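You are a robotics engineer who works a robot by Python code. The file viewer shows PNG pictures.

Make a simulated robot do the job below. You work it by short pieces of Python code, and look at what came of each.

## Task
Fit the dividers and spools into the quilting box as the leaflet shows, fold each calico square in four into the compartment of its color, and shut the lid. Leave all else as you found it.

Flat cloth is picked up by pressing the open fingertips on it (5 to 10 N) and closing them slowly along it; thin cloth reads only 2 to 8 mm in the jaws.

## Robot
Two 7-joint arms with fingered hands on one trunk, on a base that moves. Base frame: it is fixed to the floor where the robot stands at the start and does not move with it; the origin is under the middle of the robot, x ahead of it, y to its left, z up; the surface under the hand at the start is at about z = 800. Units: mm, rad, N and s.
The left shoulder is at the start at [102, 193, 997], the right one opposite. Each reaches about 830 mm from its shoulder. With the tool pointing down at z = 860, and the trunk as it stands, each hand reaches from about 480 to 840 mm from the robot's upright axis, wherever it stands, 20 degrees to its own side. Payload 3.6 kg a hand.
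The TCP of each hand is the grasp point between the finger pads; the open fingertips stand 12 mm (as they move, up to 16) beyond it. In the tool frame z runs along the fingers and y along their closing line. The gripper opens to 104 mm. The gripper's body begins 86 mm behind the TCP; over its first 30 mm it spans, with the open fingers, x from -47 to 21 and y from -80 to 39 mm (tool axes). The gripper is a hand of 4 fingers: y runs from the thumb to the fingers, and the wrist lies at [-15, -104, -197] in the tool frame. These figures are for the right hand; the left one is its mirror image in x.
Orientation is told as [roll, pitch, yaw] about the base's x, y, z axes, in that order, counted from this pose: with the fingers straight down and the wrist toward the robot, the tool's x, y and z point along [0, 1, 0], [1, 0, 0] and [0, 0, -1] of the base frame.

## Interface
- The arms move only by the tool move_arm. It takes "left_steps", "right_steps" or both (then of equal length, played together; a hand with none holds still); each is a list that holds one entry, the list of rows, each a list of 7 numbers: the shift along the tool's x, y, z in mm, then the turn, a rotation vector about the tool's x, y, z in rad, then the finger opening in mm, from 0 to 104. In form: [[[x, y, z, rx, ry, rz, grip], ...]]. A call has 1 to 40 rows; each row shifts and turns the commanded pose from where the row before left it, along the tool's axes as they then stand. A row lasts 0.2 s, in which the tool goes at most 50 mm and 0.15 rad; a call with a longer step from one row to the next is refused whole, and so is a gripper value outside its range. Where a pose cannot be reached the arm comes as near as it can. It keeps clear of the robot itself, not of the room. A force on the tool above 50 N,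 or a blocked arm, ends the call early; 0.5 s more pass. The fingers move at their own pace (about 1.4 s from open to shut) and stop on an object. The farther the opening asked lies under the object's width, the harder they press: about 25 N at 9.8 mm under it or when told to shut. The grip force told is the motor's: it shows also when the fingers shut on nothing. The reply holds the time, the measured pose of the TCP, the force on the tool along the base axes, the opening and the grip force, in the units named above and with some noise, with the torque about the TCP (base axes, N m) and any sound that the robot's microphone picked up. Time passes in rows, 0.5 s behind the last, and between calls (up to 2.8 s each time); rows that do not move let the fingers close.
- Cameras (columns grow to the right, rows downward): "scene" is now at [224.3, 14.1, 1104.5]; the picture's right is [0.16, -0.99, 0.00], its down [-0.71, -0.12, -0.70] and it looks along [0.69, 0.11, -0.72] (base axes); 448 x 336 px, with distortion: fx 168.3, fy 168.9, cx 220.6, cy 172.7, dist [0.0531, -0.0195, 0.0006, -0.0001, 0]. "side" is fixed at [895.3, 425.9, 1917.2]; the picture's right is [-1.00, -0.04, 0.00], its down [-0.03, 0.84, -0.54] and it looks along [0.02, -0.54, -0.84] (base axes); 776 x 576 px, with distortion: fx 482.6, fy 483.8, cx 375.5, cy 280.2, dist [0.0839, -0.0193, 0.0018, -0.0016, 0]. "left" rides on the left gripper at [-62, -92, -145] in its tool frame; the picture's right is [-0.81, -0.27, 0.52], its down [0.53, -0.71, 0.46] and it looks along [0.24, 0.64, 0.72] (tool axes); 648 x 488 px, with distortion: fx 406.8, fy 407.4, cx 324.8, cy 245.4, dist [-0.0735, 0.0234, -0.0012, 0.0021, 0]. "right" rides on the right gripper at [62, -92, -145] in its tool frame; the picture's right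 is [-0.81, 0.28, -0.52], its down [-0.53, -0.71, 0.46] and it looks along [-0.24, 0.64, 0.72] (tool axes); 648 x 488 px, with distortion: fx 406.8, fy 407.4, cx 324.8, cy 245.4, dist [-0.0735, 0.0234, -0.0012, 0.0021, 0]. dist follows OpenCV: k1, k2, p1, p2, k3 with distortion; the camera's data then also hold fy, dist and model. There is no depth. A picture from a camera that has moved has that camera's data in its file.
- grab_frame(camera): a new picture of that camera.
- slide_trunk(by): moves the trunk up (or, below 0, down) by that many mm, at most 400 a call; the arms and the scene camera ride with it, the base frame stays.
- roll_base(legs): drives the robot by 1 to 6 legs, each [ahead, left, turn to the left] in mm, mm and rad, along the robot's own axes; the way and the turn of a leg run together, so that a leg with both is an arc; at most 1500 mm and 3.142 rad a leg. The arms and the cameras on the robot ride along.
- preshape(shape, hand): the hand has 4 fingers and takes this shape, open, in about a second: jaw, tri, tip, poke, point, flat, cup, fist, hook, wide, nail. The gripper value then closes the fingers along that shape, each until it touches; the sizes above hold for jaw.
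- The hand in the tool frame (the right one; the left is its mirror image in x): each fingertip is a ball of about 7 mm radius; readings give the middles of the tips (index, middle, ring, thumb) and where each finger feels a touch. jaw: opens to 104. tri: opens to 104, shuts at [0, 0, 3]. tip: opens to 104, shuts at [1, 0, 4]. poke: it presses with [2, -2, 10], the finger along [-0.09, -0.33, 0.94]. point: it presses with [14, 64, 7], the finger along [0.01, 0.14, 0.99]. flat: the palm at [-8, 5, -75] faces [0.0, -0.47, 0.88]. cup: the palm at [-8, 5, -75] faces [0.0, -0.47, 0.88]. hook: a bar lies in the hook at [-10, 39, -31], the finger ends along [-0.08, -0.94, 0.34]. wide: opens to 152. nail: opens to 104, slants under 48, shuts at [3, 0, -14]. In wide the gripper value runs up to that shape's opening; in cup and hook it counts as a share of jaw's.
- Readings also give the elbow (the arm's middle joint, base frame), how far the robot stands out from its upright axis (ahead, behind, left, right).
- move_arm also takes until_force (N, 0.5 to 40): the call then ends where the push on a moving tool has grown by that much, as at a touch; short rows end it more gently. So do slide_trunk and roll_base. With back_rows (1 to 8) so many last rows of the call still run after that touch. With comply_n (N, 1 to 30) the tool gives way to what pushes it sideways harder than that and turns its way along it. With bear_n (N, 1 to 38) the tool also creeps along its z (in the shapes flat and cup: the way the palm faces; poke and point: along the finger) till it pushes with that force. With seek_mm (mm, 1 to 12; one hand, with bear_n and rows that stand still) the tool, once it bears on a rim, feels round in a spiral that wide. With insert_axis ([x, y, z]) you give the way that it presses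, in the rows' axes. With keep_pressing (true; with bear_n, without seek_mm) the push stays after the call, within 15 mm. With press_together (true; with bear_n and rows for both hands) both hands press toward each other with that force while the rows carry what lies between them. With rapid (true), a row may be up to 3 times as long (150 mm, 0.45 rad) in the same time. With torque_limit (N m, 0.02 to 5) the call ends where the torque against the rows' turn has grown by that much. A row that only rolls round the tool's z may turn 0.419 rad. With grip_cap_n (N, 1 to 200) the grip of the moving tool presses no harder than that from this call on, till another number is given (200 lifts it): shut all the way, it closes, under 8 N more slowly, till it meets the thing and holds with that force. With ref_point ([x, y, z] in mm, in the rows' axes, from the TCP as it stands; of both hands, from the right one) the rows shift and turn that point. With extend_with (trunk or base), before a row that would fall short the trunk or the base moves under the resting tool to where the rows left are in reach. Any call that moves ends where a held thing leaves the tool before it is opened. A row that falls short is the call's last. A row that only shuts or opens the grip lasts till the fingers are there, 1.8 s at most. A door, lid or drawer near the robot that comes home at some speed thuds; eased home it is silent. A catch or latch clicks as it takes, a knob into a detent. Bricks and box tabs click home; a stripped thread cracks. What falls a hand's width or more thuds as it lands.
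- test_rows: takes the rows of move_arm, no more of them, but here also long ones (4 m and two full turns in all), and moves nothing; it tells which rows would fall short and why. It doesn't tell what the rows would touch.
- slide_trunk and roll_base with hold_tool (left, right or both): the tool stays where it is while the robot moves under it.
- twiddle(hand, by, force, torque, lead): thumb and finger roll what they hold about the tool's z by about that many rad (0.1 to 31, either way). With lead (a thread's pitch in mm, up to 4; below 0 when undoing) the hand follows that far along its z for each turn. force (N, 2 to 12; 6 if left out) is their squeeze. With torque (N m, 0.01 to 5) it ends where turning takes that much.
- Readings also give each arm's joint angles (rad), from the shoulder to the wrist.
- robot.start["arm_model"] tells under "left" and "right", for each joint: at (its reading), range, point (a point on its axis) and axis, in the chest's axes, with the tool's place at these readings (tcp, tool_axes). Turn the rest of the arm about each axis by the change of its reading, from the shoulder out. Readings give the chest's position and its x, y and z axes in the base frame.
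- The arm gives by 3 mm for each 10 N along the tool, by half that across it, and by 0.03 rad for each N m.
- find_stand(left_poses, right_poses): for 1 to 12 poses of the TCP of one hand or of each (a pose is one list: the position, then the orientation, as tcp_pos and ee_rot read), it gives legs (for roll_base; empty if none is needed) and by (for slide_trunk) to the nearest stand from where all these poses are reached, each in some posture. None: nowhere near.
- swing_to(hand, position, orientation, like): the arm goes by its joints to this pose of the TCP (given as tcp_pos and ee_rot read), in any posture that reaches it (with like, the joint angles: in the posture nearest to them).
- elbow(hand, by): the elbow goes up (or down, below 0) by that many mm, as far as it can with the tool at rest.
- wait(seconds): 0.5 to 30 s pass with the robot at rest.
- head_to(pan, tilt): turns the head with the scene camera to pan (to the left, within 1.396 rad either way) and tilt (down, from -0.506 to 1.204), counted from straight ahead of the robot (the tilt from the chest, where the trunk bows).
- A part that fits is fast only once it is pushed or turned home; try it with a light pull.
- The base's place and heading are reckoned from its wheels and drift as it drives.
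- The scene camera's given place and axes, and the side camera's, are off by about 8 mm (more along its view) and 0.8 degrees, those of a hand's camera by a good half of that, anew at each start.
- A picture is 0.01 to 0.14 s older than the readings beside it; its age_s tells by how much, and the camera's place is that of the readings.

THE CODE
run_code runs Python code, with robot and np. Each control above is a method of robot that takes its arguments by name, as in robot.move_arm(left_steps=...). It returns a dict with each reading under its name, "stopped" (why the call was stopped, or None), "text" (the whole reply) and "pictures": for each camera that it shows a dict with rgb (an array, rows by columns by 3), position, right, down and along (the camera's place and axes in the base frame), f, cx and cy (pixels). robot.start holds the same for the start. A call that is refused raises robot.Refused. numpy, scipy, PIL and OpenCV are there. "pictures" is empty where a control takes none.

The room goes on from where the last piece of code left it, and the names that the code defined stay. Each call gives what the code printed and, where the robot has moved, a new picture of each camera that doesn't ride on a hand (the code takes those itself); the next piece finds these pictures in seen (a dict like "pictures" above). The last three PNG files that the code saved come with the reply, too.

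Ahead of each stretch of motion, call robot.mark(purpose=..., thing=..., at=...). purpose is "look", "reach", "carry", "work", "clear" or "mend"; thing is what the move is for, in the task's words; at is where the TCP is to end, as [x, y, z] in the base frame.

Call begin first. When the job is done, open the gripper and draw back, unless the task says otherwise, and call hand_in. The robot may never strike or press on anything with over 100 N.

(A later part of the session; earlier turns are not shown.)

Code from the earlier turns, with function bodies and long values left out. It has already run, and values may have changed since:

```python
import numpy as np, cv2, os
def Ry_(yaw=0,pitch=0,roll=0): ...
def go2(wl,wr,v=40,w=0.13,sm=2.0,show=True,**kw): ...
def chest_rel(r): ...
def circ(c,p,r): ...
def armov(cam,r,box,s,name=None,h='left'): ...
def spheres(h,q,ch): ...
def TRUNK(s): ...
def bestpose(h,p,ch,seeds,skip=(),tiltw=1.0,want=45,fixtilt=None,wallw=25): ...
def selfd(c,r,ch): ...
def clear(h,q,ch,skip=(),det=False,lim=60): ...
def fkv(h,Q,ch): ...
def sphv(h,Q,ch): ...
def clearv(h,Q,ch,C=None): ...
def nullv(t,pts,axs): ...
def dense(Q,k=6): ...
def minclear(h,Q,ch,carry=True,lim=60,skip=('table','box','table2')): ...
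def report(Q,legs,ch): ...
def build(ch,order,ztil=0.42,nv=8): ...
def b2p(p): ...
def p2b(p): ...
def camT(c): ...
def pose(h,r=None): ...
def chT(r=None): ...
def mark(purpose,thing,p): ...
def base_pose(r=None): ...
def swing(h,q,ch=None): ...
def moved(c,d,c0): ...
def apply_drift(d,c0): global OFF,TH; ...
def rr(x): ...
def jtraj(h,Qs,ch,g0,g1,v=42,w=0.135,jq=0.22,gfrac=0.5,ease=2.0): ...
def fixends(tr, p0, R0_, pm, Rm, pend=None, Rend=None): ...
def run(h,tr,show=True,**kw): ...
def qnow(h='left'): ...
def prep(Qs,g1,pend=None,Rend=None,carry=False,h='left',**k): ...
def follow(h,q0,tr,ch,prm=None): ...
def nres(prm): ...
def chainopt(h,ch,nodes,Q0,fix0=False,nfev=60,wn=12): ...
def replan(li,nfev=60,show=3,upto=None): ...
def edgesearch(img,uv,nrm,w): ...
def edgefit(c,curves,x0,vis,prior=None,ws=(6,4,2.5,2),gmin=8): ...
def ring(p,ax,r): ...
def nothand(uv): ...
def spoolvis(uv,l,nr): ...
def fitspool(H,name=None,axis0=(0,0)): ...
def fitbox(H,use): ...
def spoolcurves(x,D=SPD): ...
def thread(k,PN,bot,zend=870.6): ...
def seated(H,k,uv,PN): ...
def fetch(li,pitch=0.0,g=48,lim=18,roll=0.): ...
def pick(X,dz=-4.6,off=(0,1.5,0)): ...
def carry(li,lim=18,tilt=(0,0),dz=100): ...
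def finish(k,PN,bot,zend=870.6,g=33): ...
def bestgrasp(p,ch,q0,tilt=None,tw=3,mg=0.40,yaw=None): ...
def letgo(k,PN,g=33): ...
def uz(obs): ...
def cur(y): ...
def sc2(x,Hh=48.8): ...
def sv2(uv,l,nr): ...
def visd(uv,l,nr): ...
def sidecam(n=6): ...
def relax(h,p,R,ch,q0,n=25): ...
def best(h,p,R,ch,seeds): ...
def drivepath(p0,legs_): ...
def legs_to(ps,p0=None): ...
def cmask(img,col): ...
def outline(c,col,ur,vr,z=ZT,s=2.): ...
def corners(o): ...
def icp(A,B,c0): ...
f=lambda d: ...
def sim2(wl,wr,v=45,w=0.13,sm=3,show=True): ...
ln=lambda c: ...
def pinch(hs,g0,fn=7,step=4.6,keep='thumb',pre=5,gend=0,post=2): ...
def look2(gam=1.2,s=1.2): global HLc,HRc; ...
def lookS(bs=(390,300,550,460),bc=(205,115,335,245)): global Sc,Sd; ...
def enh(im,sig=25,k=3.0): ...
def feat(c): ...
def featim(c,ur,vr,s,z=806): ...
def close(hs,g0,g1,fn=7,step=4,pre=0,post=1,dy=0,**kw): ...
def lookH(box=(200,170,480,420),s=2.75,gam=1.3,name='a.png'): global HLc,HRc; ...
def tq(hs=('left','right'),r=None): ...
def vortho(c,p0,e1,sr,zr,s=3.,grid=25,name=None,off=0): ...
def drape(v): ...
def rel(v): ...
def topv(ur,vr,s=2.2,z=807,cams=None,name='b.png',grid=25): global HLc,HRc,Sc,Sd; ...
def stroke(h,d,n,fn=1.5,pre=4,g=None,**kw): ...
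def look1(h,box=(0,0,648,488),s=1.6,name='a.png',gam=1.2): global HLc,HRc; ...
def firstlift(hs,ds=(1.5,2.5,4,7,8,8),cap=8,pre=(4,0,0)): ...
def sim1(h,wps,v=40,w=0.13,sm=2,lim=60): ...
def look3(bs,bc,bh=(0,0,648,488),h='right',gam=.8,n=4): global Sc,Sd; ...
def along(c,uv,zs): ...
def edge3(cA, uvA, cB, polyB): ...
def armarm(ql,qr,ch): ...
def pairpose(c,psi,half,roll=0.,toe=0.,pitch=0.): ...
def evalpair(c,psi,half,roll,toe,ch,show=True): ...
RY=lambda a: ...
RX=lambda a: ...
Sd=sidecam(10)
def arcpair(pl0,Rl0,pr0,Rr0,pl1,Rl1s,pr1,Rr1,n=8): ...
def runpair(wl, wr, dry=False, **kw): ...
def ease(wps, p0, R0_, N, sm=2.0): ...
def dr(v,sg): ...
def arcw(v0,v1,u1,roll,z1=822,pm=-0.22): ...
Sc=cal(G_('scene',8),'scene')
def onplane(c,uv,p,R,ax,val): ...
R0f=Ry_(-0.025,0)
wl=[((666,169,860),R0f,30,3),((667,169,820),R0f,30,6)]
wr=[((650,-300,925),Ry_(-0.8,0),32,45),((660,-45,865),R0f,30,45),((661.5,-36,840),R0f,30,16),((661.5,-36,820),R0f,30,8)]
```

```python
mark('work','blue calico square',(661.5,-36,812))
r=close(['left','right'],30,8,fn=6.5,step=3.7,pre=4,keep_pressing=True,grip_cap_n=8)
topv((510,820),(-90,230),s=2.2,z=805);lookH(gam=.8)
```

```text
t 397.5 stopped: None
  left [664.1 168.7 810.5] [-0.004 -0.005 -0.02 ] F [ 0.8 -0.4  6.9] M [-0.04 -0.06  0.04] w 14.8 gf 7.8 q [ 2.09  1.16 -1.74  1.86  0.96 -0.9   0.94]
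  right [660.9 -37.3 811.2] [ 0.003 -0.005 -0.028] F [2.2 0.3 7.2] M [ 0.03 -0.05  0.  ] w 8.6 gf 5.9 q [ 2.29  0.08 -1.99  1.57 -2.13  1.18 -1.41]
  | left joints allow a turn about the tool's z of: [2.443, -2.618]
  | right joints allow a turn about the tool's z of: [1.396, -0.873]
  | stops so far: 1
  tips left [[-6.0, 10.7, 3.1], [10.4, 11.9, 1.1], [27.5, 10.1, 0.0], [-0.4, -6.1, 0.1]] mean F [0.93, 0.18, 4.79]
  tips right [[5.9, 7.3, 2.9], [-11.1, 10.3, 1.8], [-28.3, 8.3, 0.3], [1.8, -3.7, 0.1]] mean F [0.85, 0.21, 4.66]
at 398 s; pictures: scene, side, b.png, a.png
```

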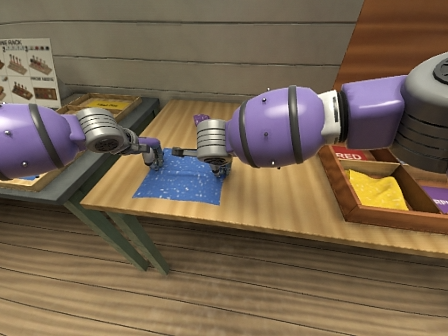

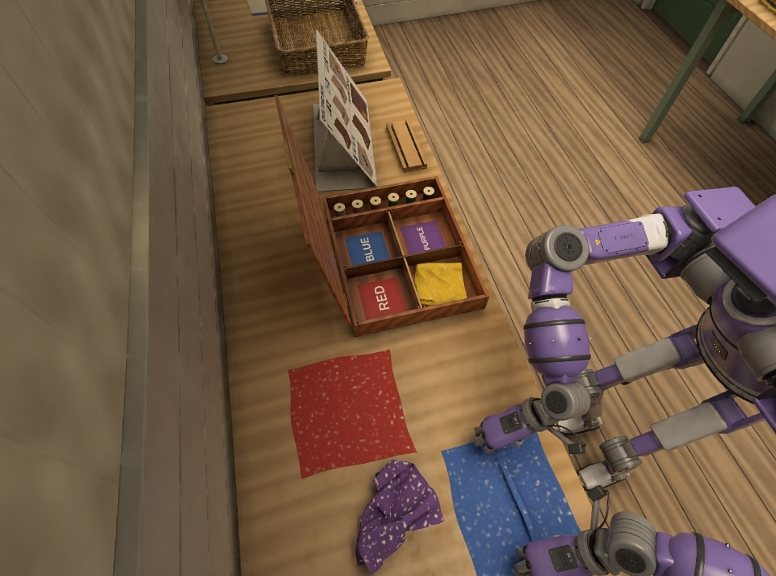

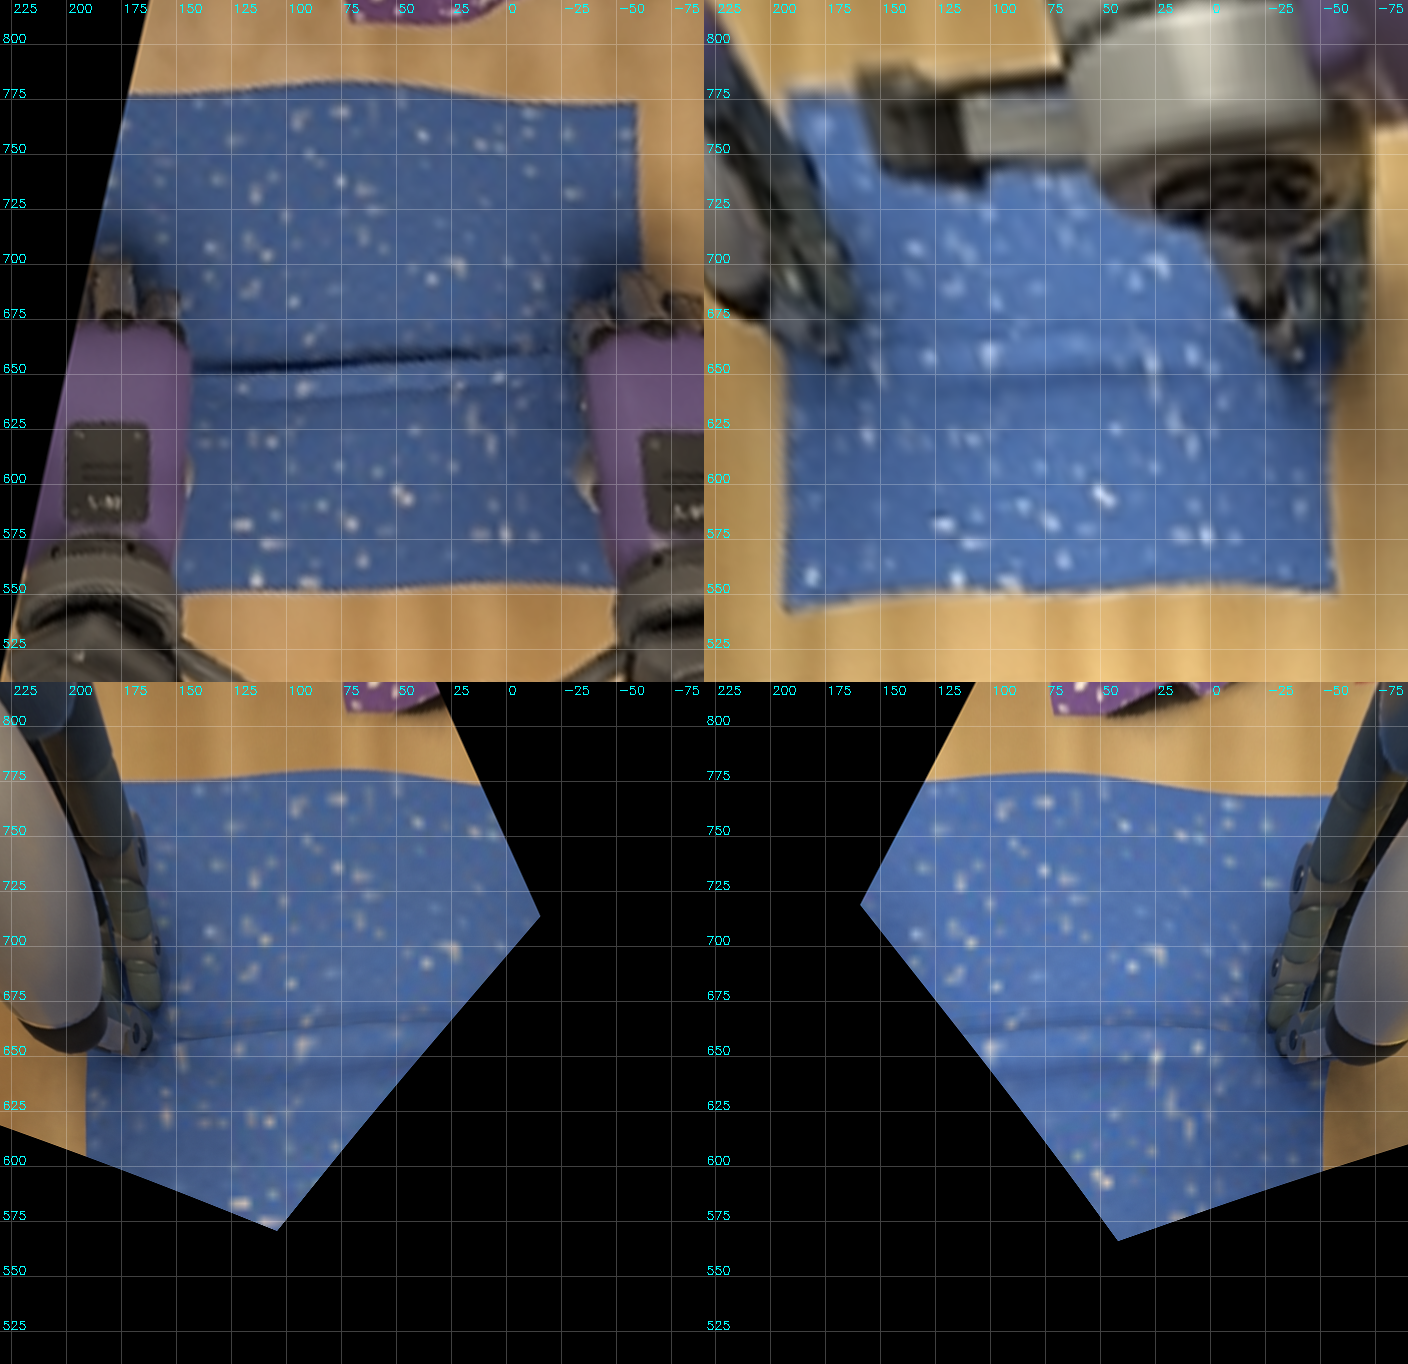

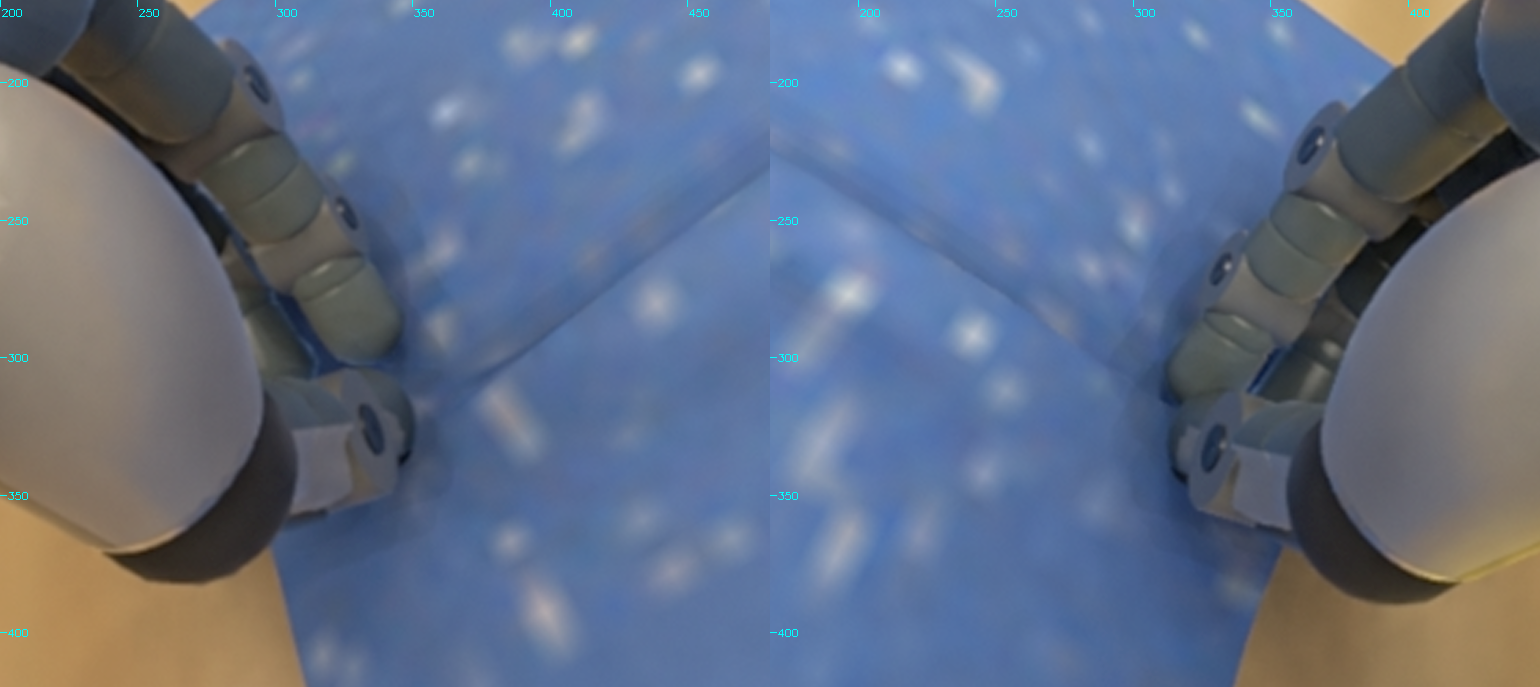

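```python
mark('work','blue calico square',(661,-37,842))
r=firstlift(['left','right'],pre=(4,0,0),cap=9)
topv((510,820),(-90,230),s=2.2,z=805);lookH(gam=.8)
```

```text
t 399.5 stopped: stopped in row 8 (right hand): the held thing left the tool; the commanded pose is now the measured one
  left [664.  170.6 815.6] [-0.001  0.003 -0.02 ] F [-1.  -0.8 -0.5] M [ 0.01  0.01 -0.02] w 5.6 gf 8.9 q [ 2.09  1.16 -1.72  1.87  0.98 -0.92  0.92]
  right [660.3 -37.  816.7] [-0.001 -0.002 -0.028] F [ 0.8  1.3 -0.6] M [0.   0.01 0.02] w 0.1 gf 5.2 q [ 2.3   0.09 -1.98  1.57 -2.12  1.19 -1.42]
  | left joints allow a turn about the tool's z of: [2.618, -2.618]
  | right joints allow a turn about the tool's z of: [1.222, -0.873]
  | stops so far: 1
  | stopped in row 8 (right hand): the held thing left the tool; the commanded pose is now the measured one
  tips left [[-5.8, 7.2, 2.9], [11.3, 6.0, 1.9], [27.9, 5.6, -0.2], [-0.6, -2.3, -0.2]]
  tips right [[6.1, 5.4, 4.9], [-10.8, 4.3, 4.1], [-27.4, 3.1, 0.0], [-0.4, -4.9, 3.5]]
at 400 s; pictures: scene, side, b.png, a.png
```

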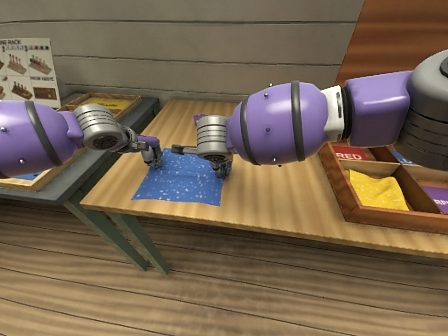

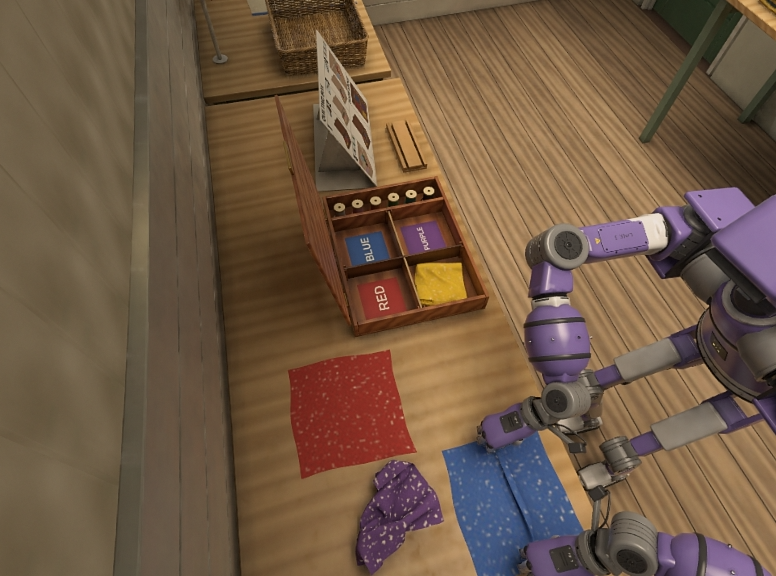

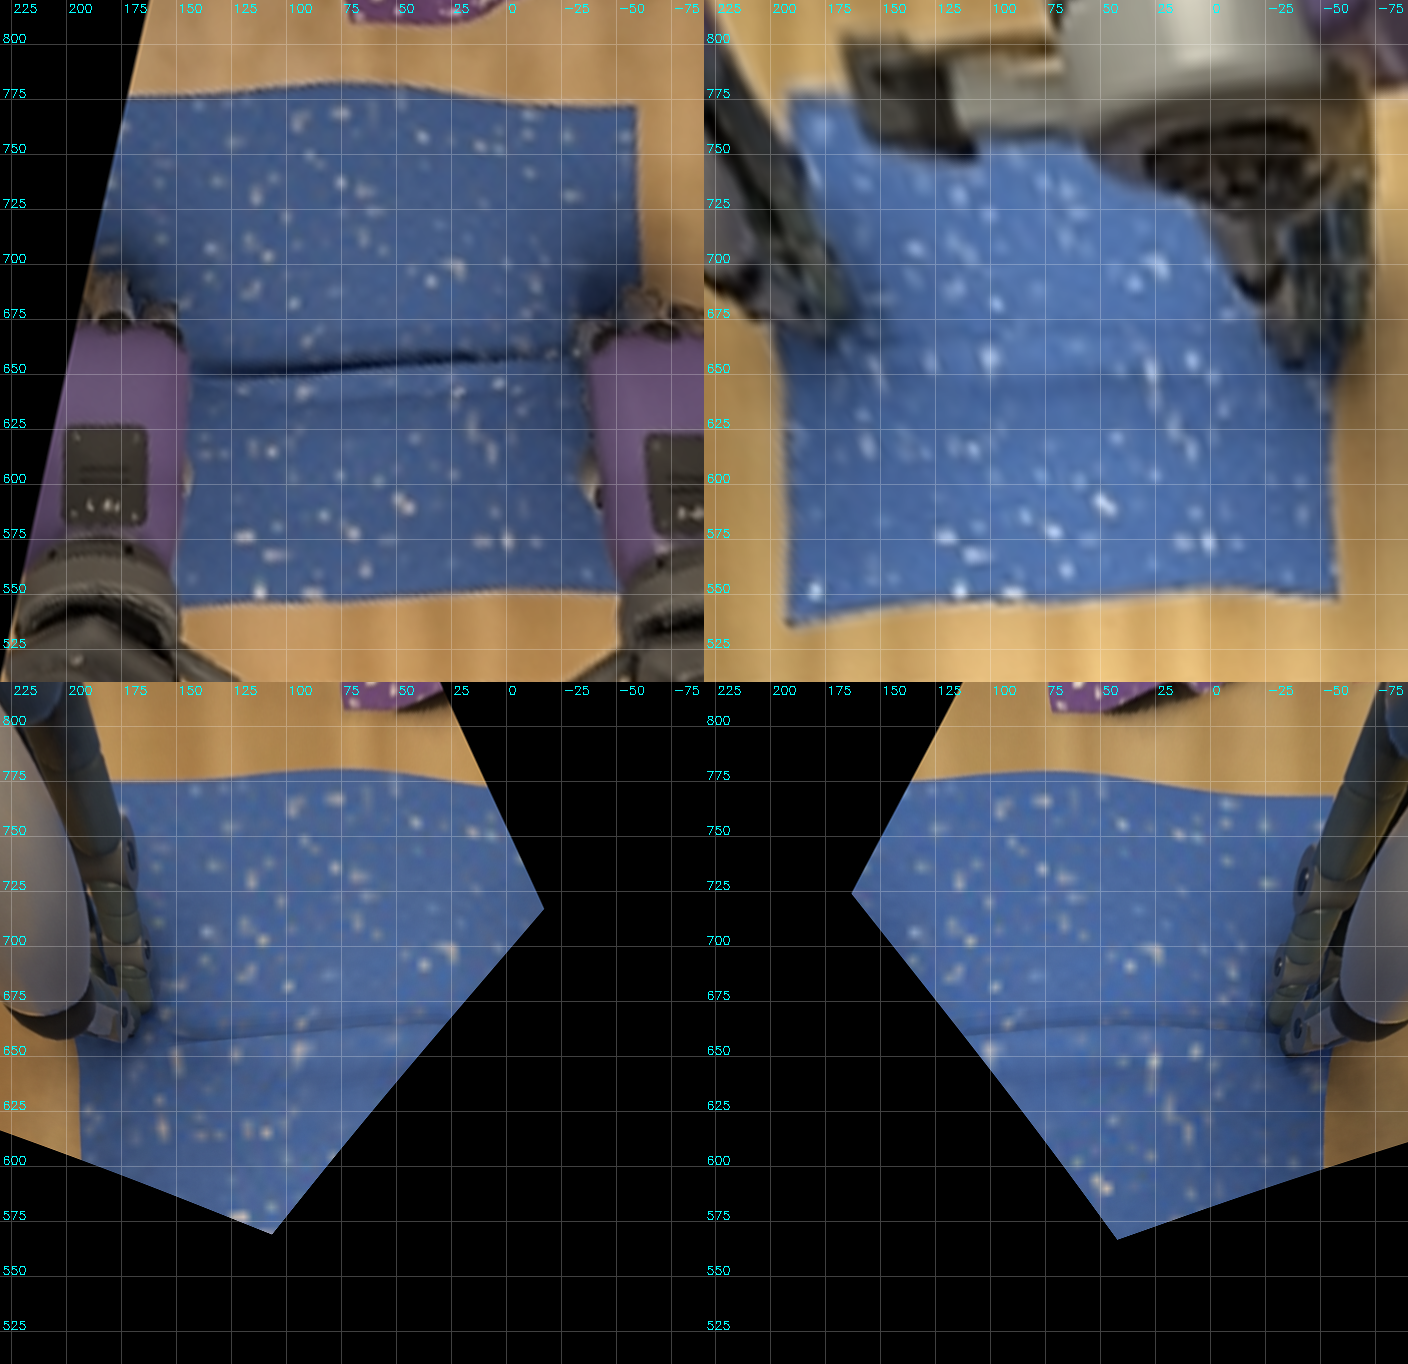

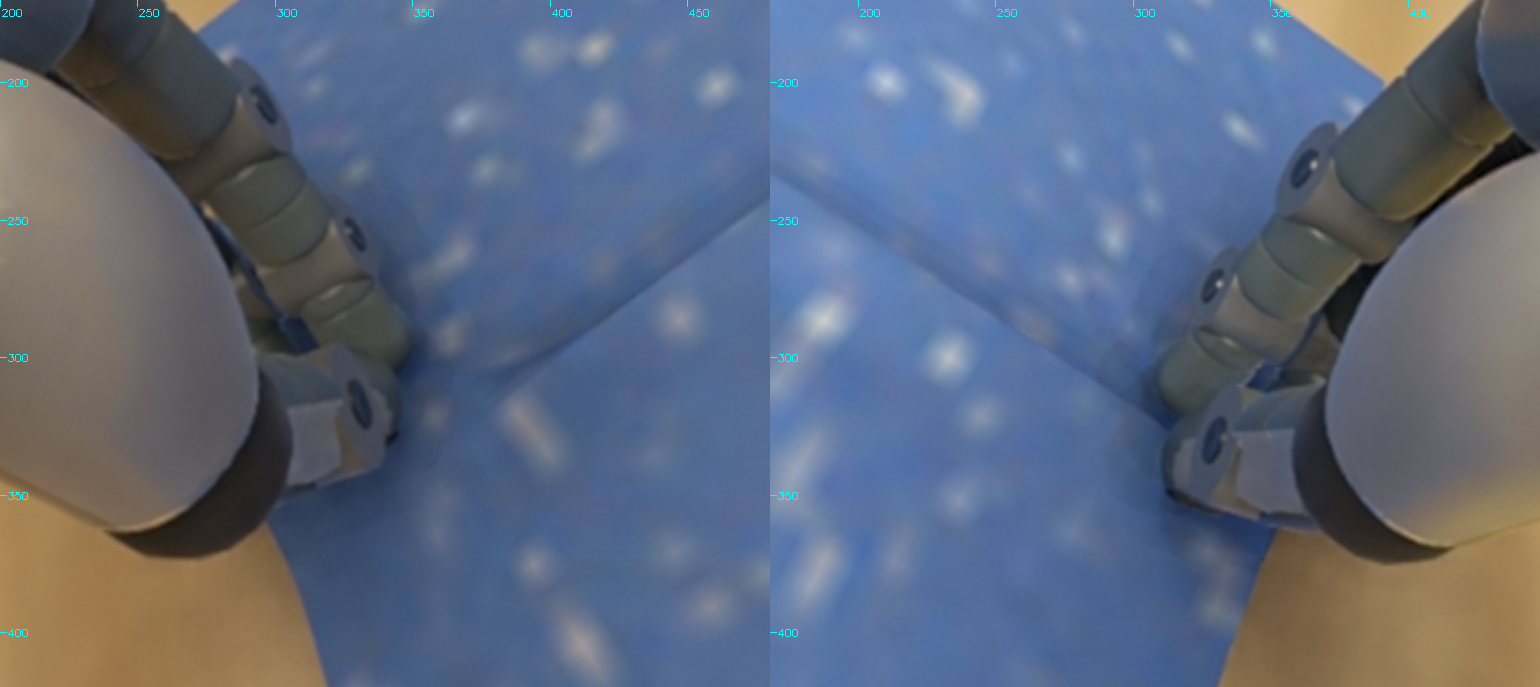

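```python
mark('mend','blue calico square',(659,-37,823))
wl=[((664,170,819),R0f,14,1.5),((660,169,829),R0f,46,3),((658,169,824),R0f,48,3)]
wr=[((660,-37,820),R0f,14,1.5),((660,-37,829),R0f,42,3),((660,-37,824),R0f,44,3)]
r=go2(wl,wr,sm=1)
topv((510,820),(-90,230),s=2.2,z=805);lookH(gam=.8)
```

```text
t 401.7 stopped: None
  left [658.9 170.  823.2] [-0.001  0.003 -0.021] F [-0.6  1.1 -0.9] M [ 0.02 -0.05  0.04] w 45.7 gf 0.0 q [ 2.1   1.18 -1.71  1.9   0.98 -0.95  0.92]
  right [660.6 -37.3 822.9] [-0.001 -0.002 -0.028] F [-0.1  0.2  0.9] M [-0.01  0.01 -0.02] w 42.5 gf 0.1 q [ 2.31  0.09 -1.97  1.58 -2.1   1.2  -1.43]
  | left joints allow a turn about the tool's z of: [3.142, -2.618]
  | right joints allow a turn about the tool's z of: [1.222, -1.047]
  | stops so far: 1
at 402 s; pictures: scene, side, b.png, a.png
```

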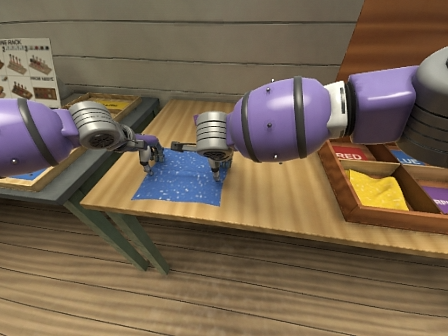

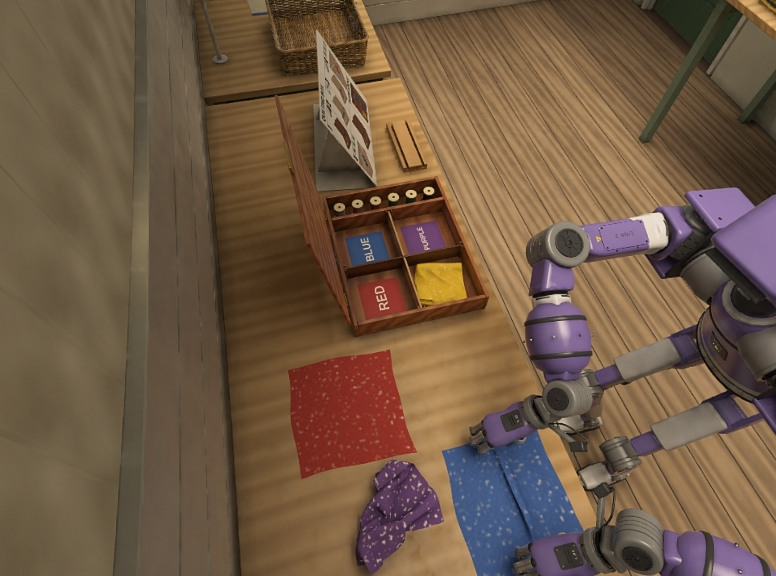

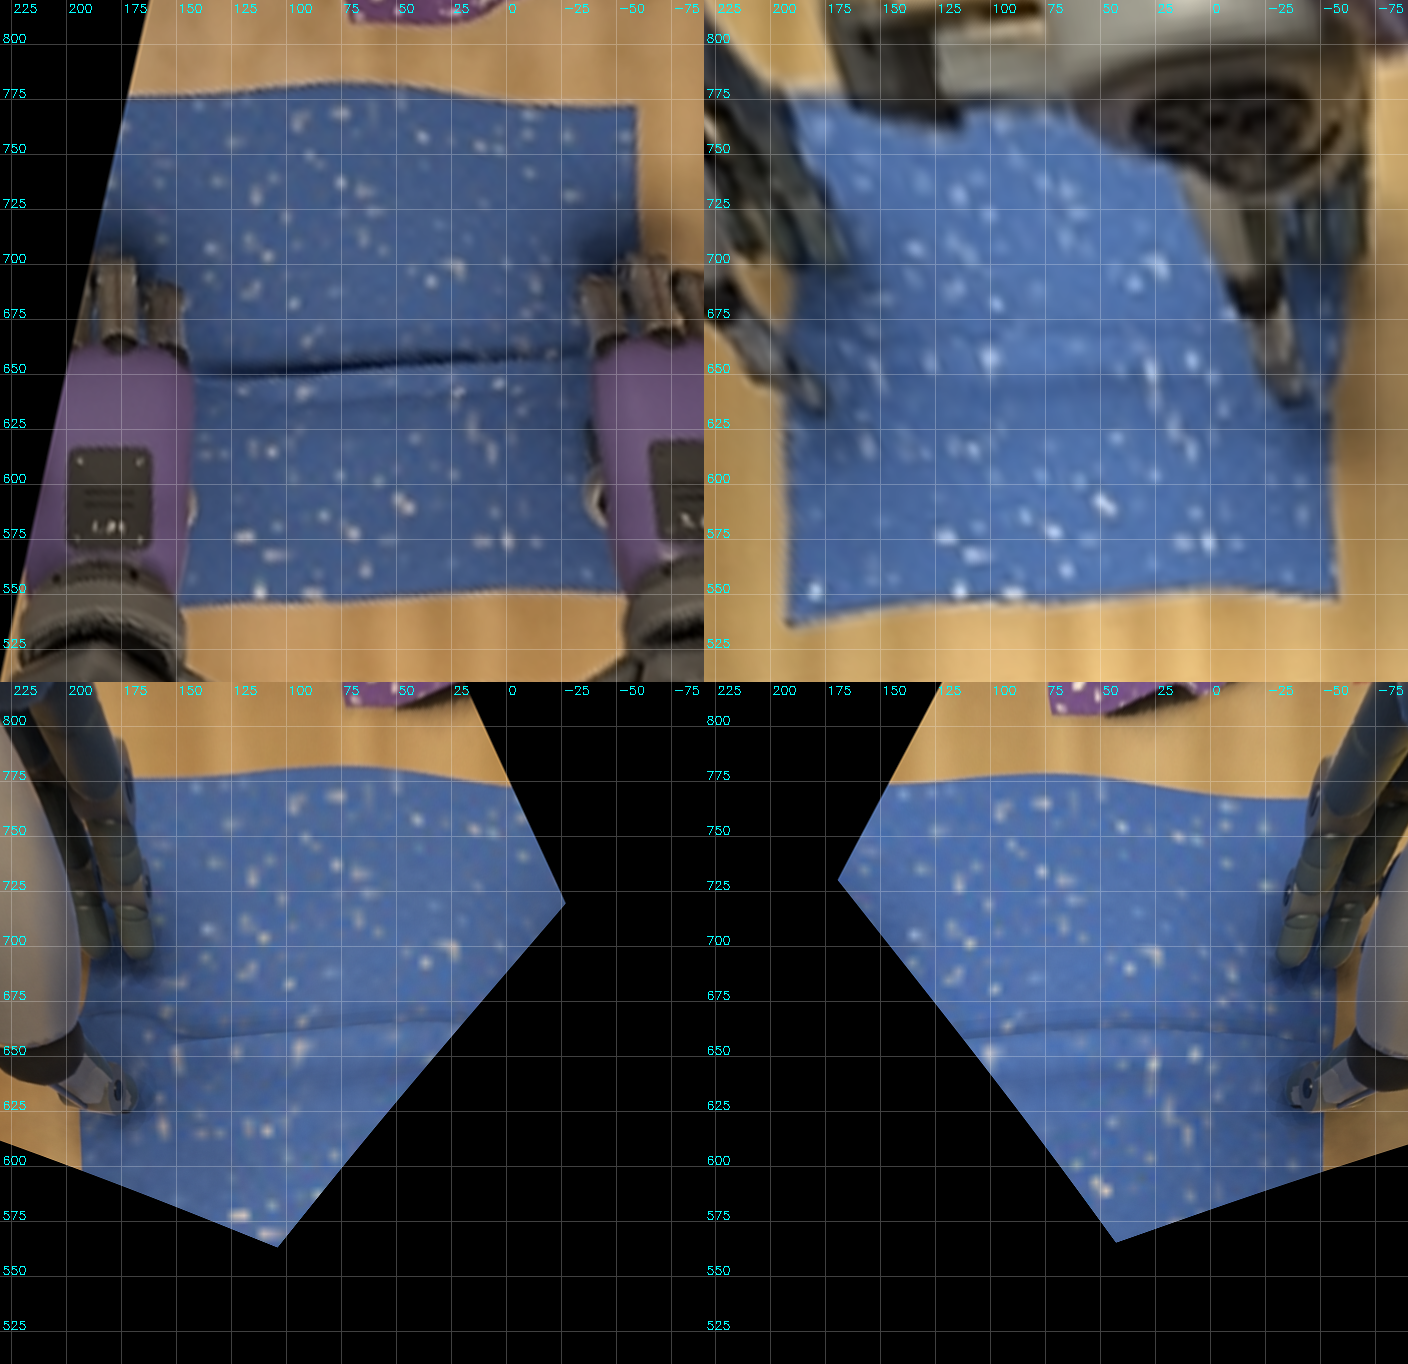

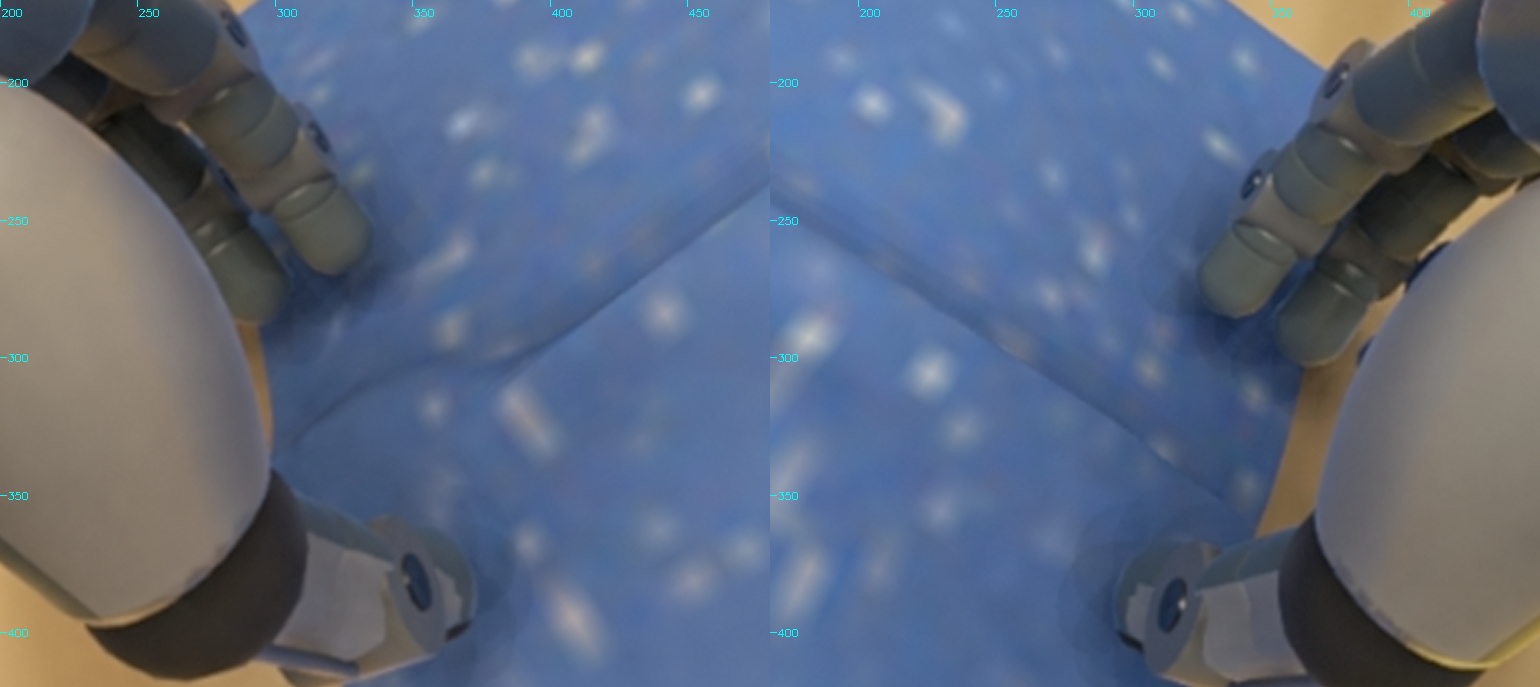

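```python
mark('mend','blue calico square',(660,-37,812))
r=close(['left','right'],46,10,fn=6.5,step=4,pre=4,keep_pressing=True,grip_cap_n=8)
topv((510,820),(-90,230),s=2.2,z=805);lookH(gam=.8)
```

```text
t 406.0 stopped: None
  left [659.2 167.7 810.4] [-0.001 -0.004 -0.017] F [ 1.8 -0.4  7.1] M [ 0.   -0.09  0.01] w 15.9 gf 8.0 q [ 2.06  1.17 -1.71  1.89  0.94 -0.92  0.95]
  right [662.1 -36.5 810.4] [ 0.004 -0.007 -0.027] F [ 2.3 -0.1  5.5] M [-0.04 -0.08  0.  ] w 17.1 gf 8.3 q [ 2.28  0.09 -1.98  1.57 -2.14  1.18 -1.41]
  | left joints allow a turn about the tool's z of: [3.142, -2.618]
  | right joints allow a turn about the tool's z of: [1.396, -0.873]
  | stops so far: 1
  tips left [[-4.8, 8.7, 2.0], [10.9, 13.2, 1.5], [28.3, 10.1, 0.0], [-0.7, -4.9, -0.2]] mean F [0.8, 0.22, 4.03]
  tips right [[6.0, 11.3, 2.0], [-11.6, 14.1, 2.0], [-28.4, 13.0, 0.9], [0.9, -6.6, 0.6]] mean F [0.91, 0.19, 4.33]
at 406 s; pictures: scene, side, b.png, a.png
```

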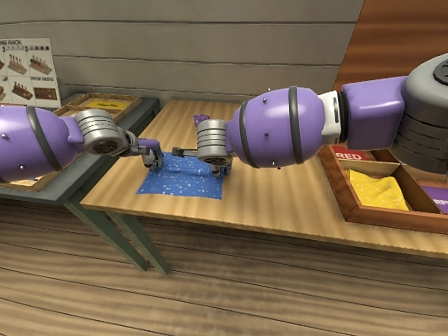

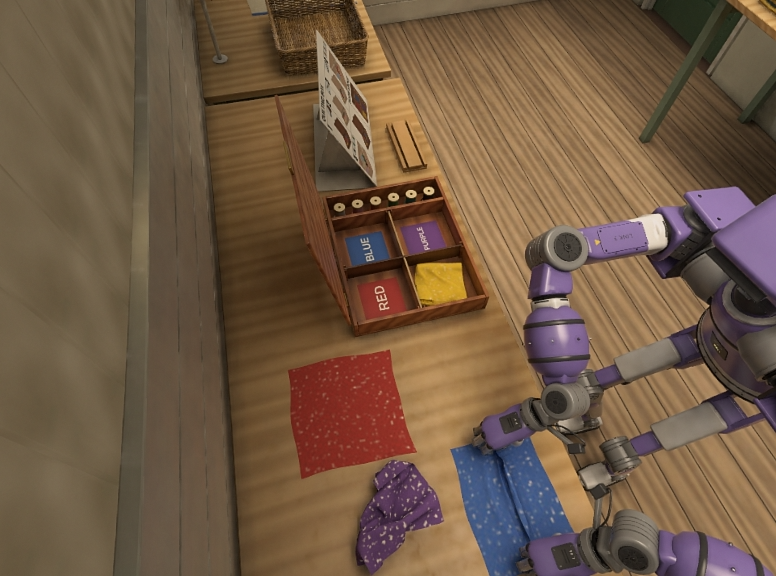

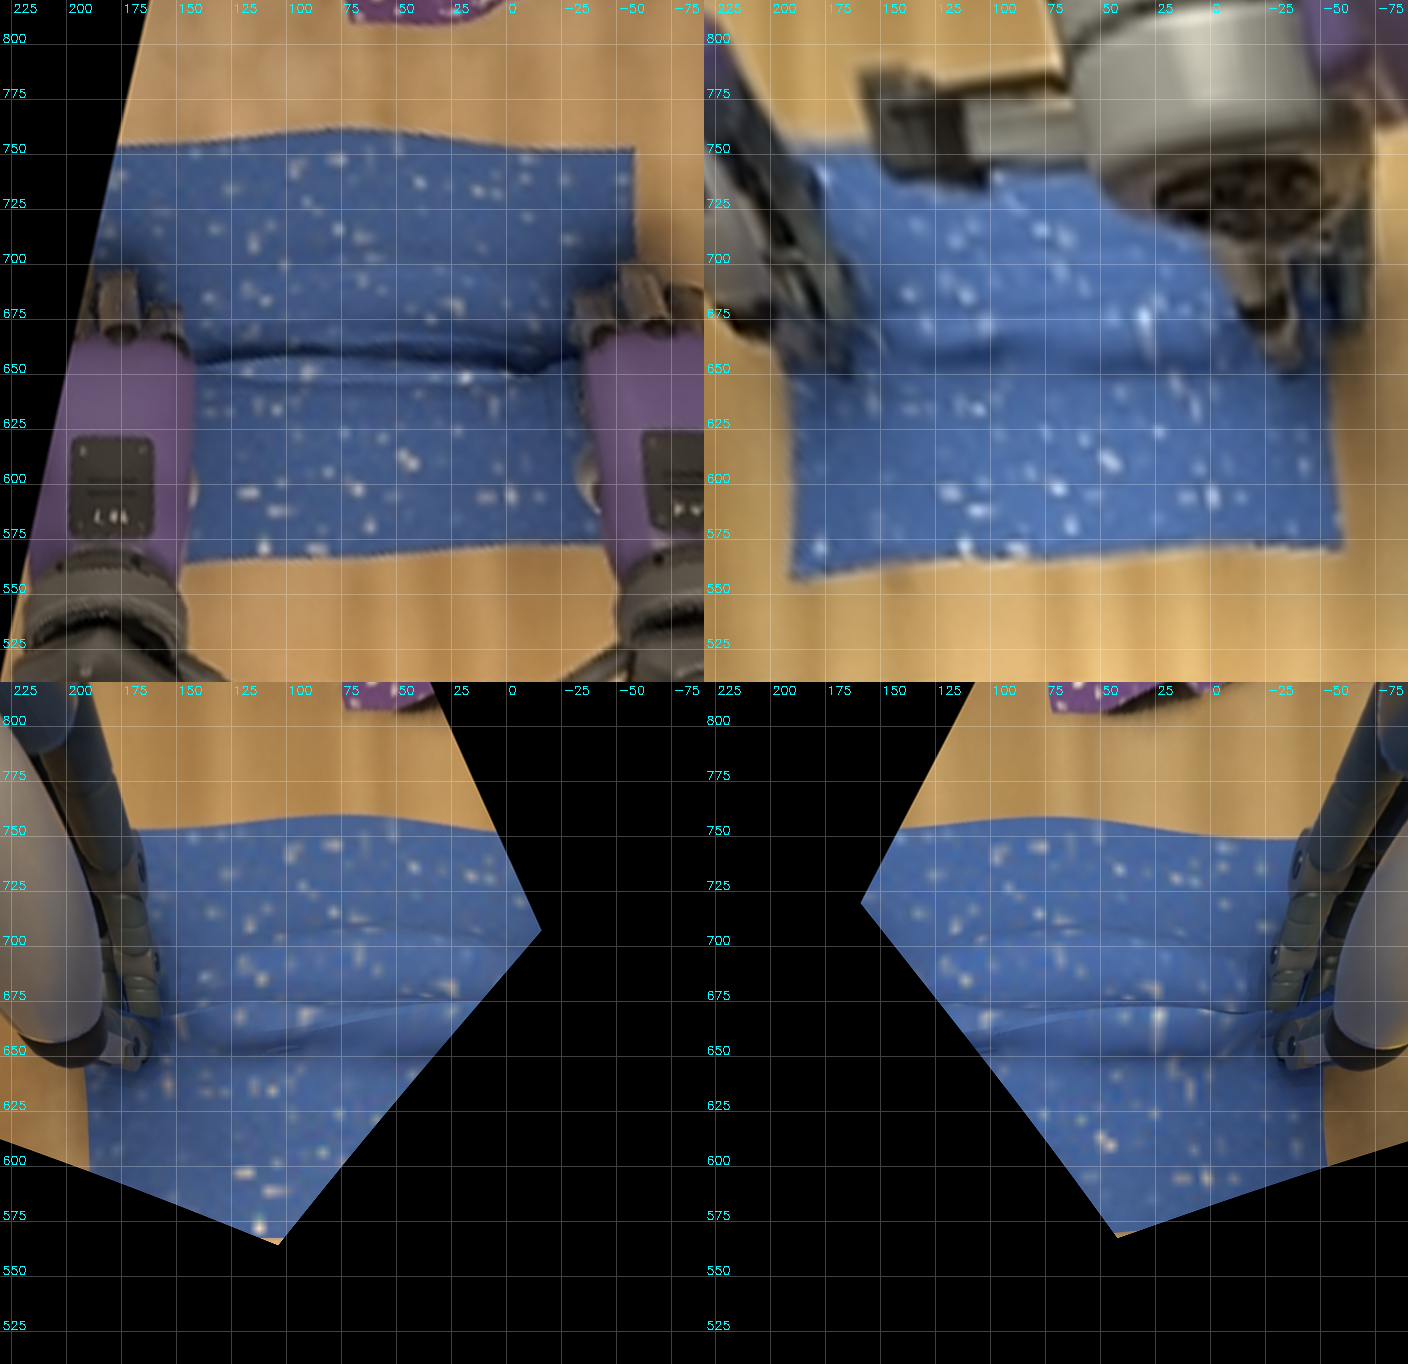

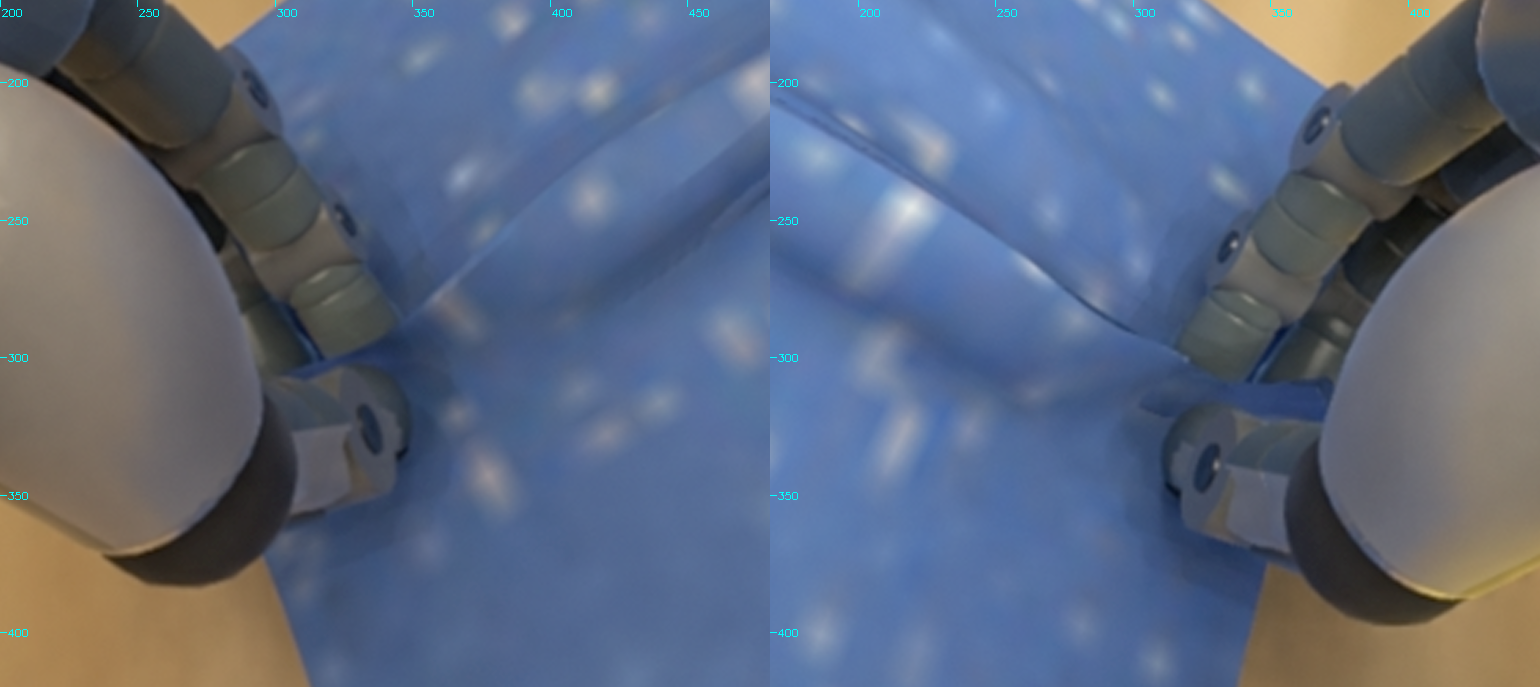

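```python
mark('work','blue calico square',(661,-37,842))
r=firstlift(['left','right'],pre=(5,0,0),cap=9)
topv((510,820),(-90,230),s=2.2,z=805);lookH(gam=.8)
```

```text
t 408.4 stopped: None
  left [658.9 168.2 837.1] [-0.002  0.002 -0.02 ] F [-0.6  0.5 -0.6] M [-0.02  0.01  0.  ] w 10.5 gf 9.1 q [ 2.11  1.19 -1.68  1.91  1.01 -0.98  0.9 ]
  right [661.1 -35.9 837.5] [ 0.001  0.    -0.026] F [0.1 0.6 0.2] M [-0.01  0.04  0.01] w 7.1 gf 9.2 q [ 2.34  0.1  -1.95  1.59 -2.08  1.21 -1.45]
  | left joints allow a turn about the tool's z of: [3.142, -2.618]
  | right joints allow a turn about the tool's z of: [1.222, -1.047]
  | stops so far: 1
  tips left [[-5.8, 8.5, 3.4], [10.8, 9.4, 1.0], [28.4, 7.4, -0.3], [-0.2, -5.1, -0.2]]
  tips right [[6.1, 10.4, 3.0], [-11.3, 9.2, 3.5], [-28.7, 6.6, 1.6], [0.4, -4.9, 1.0]]
at 410 s; pictures: scene, side, b.png, a.png
```

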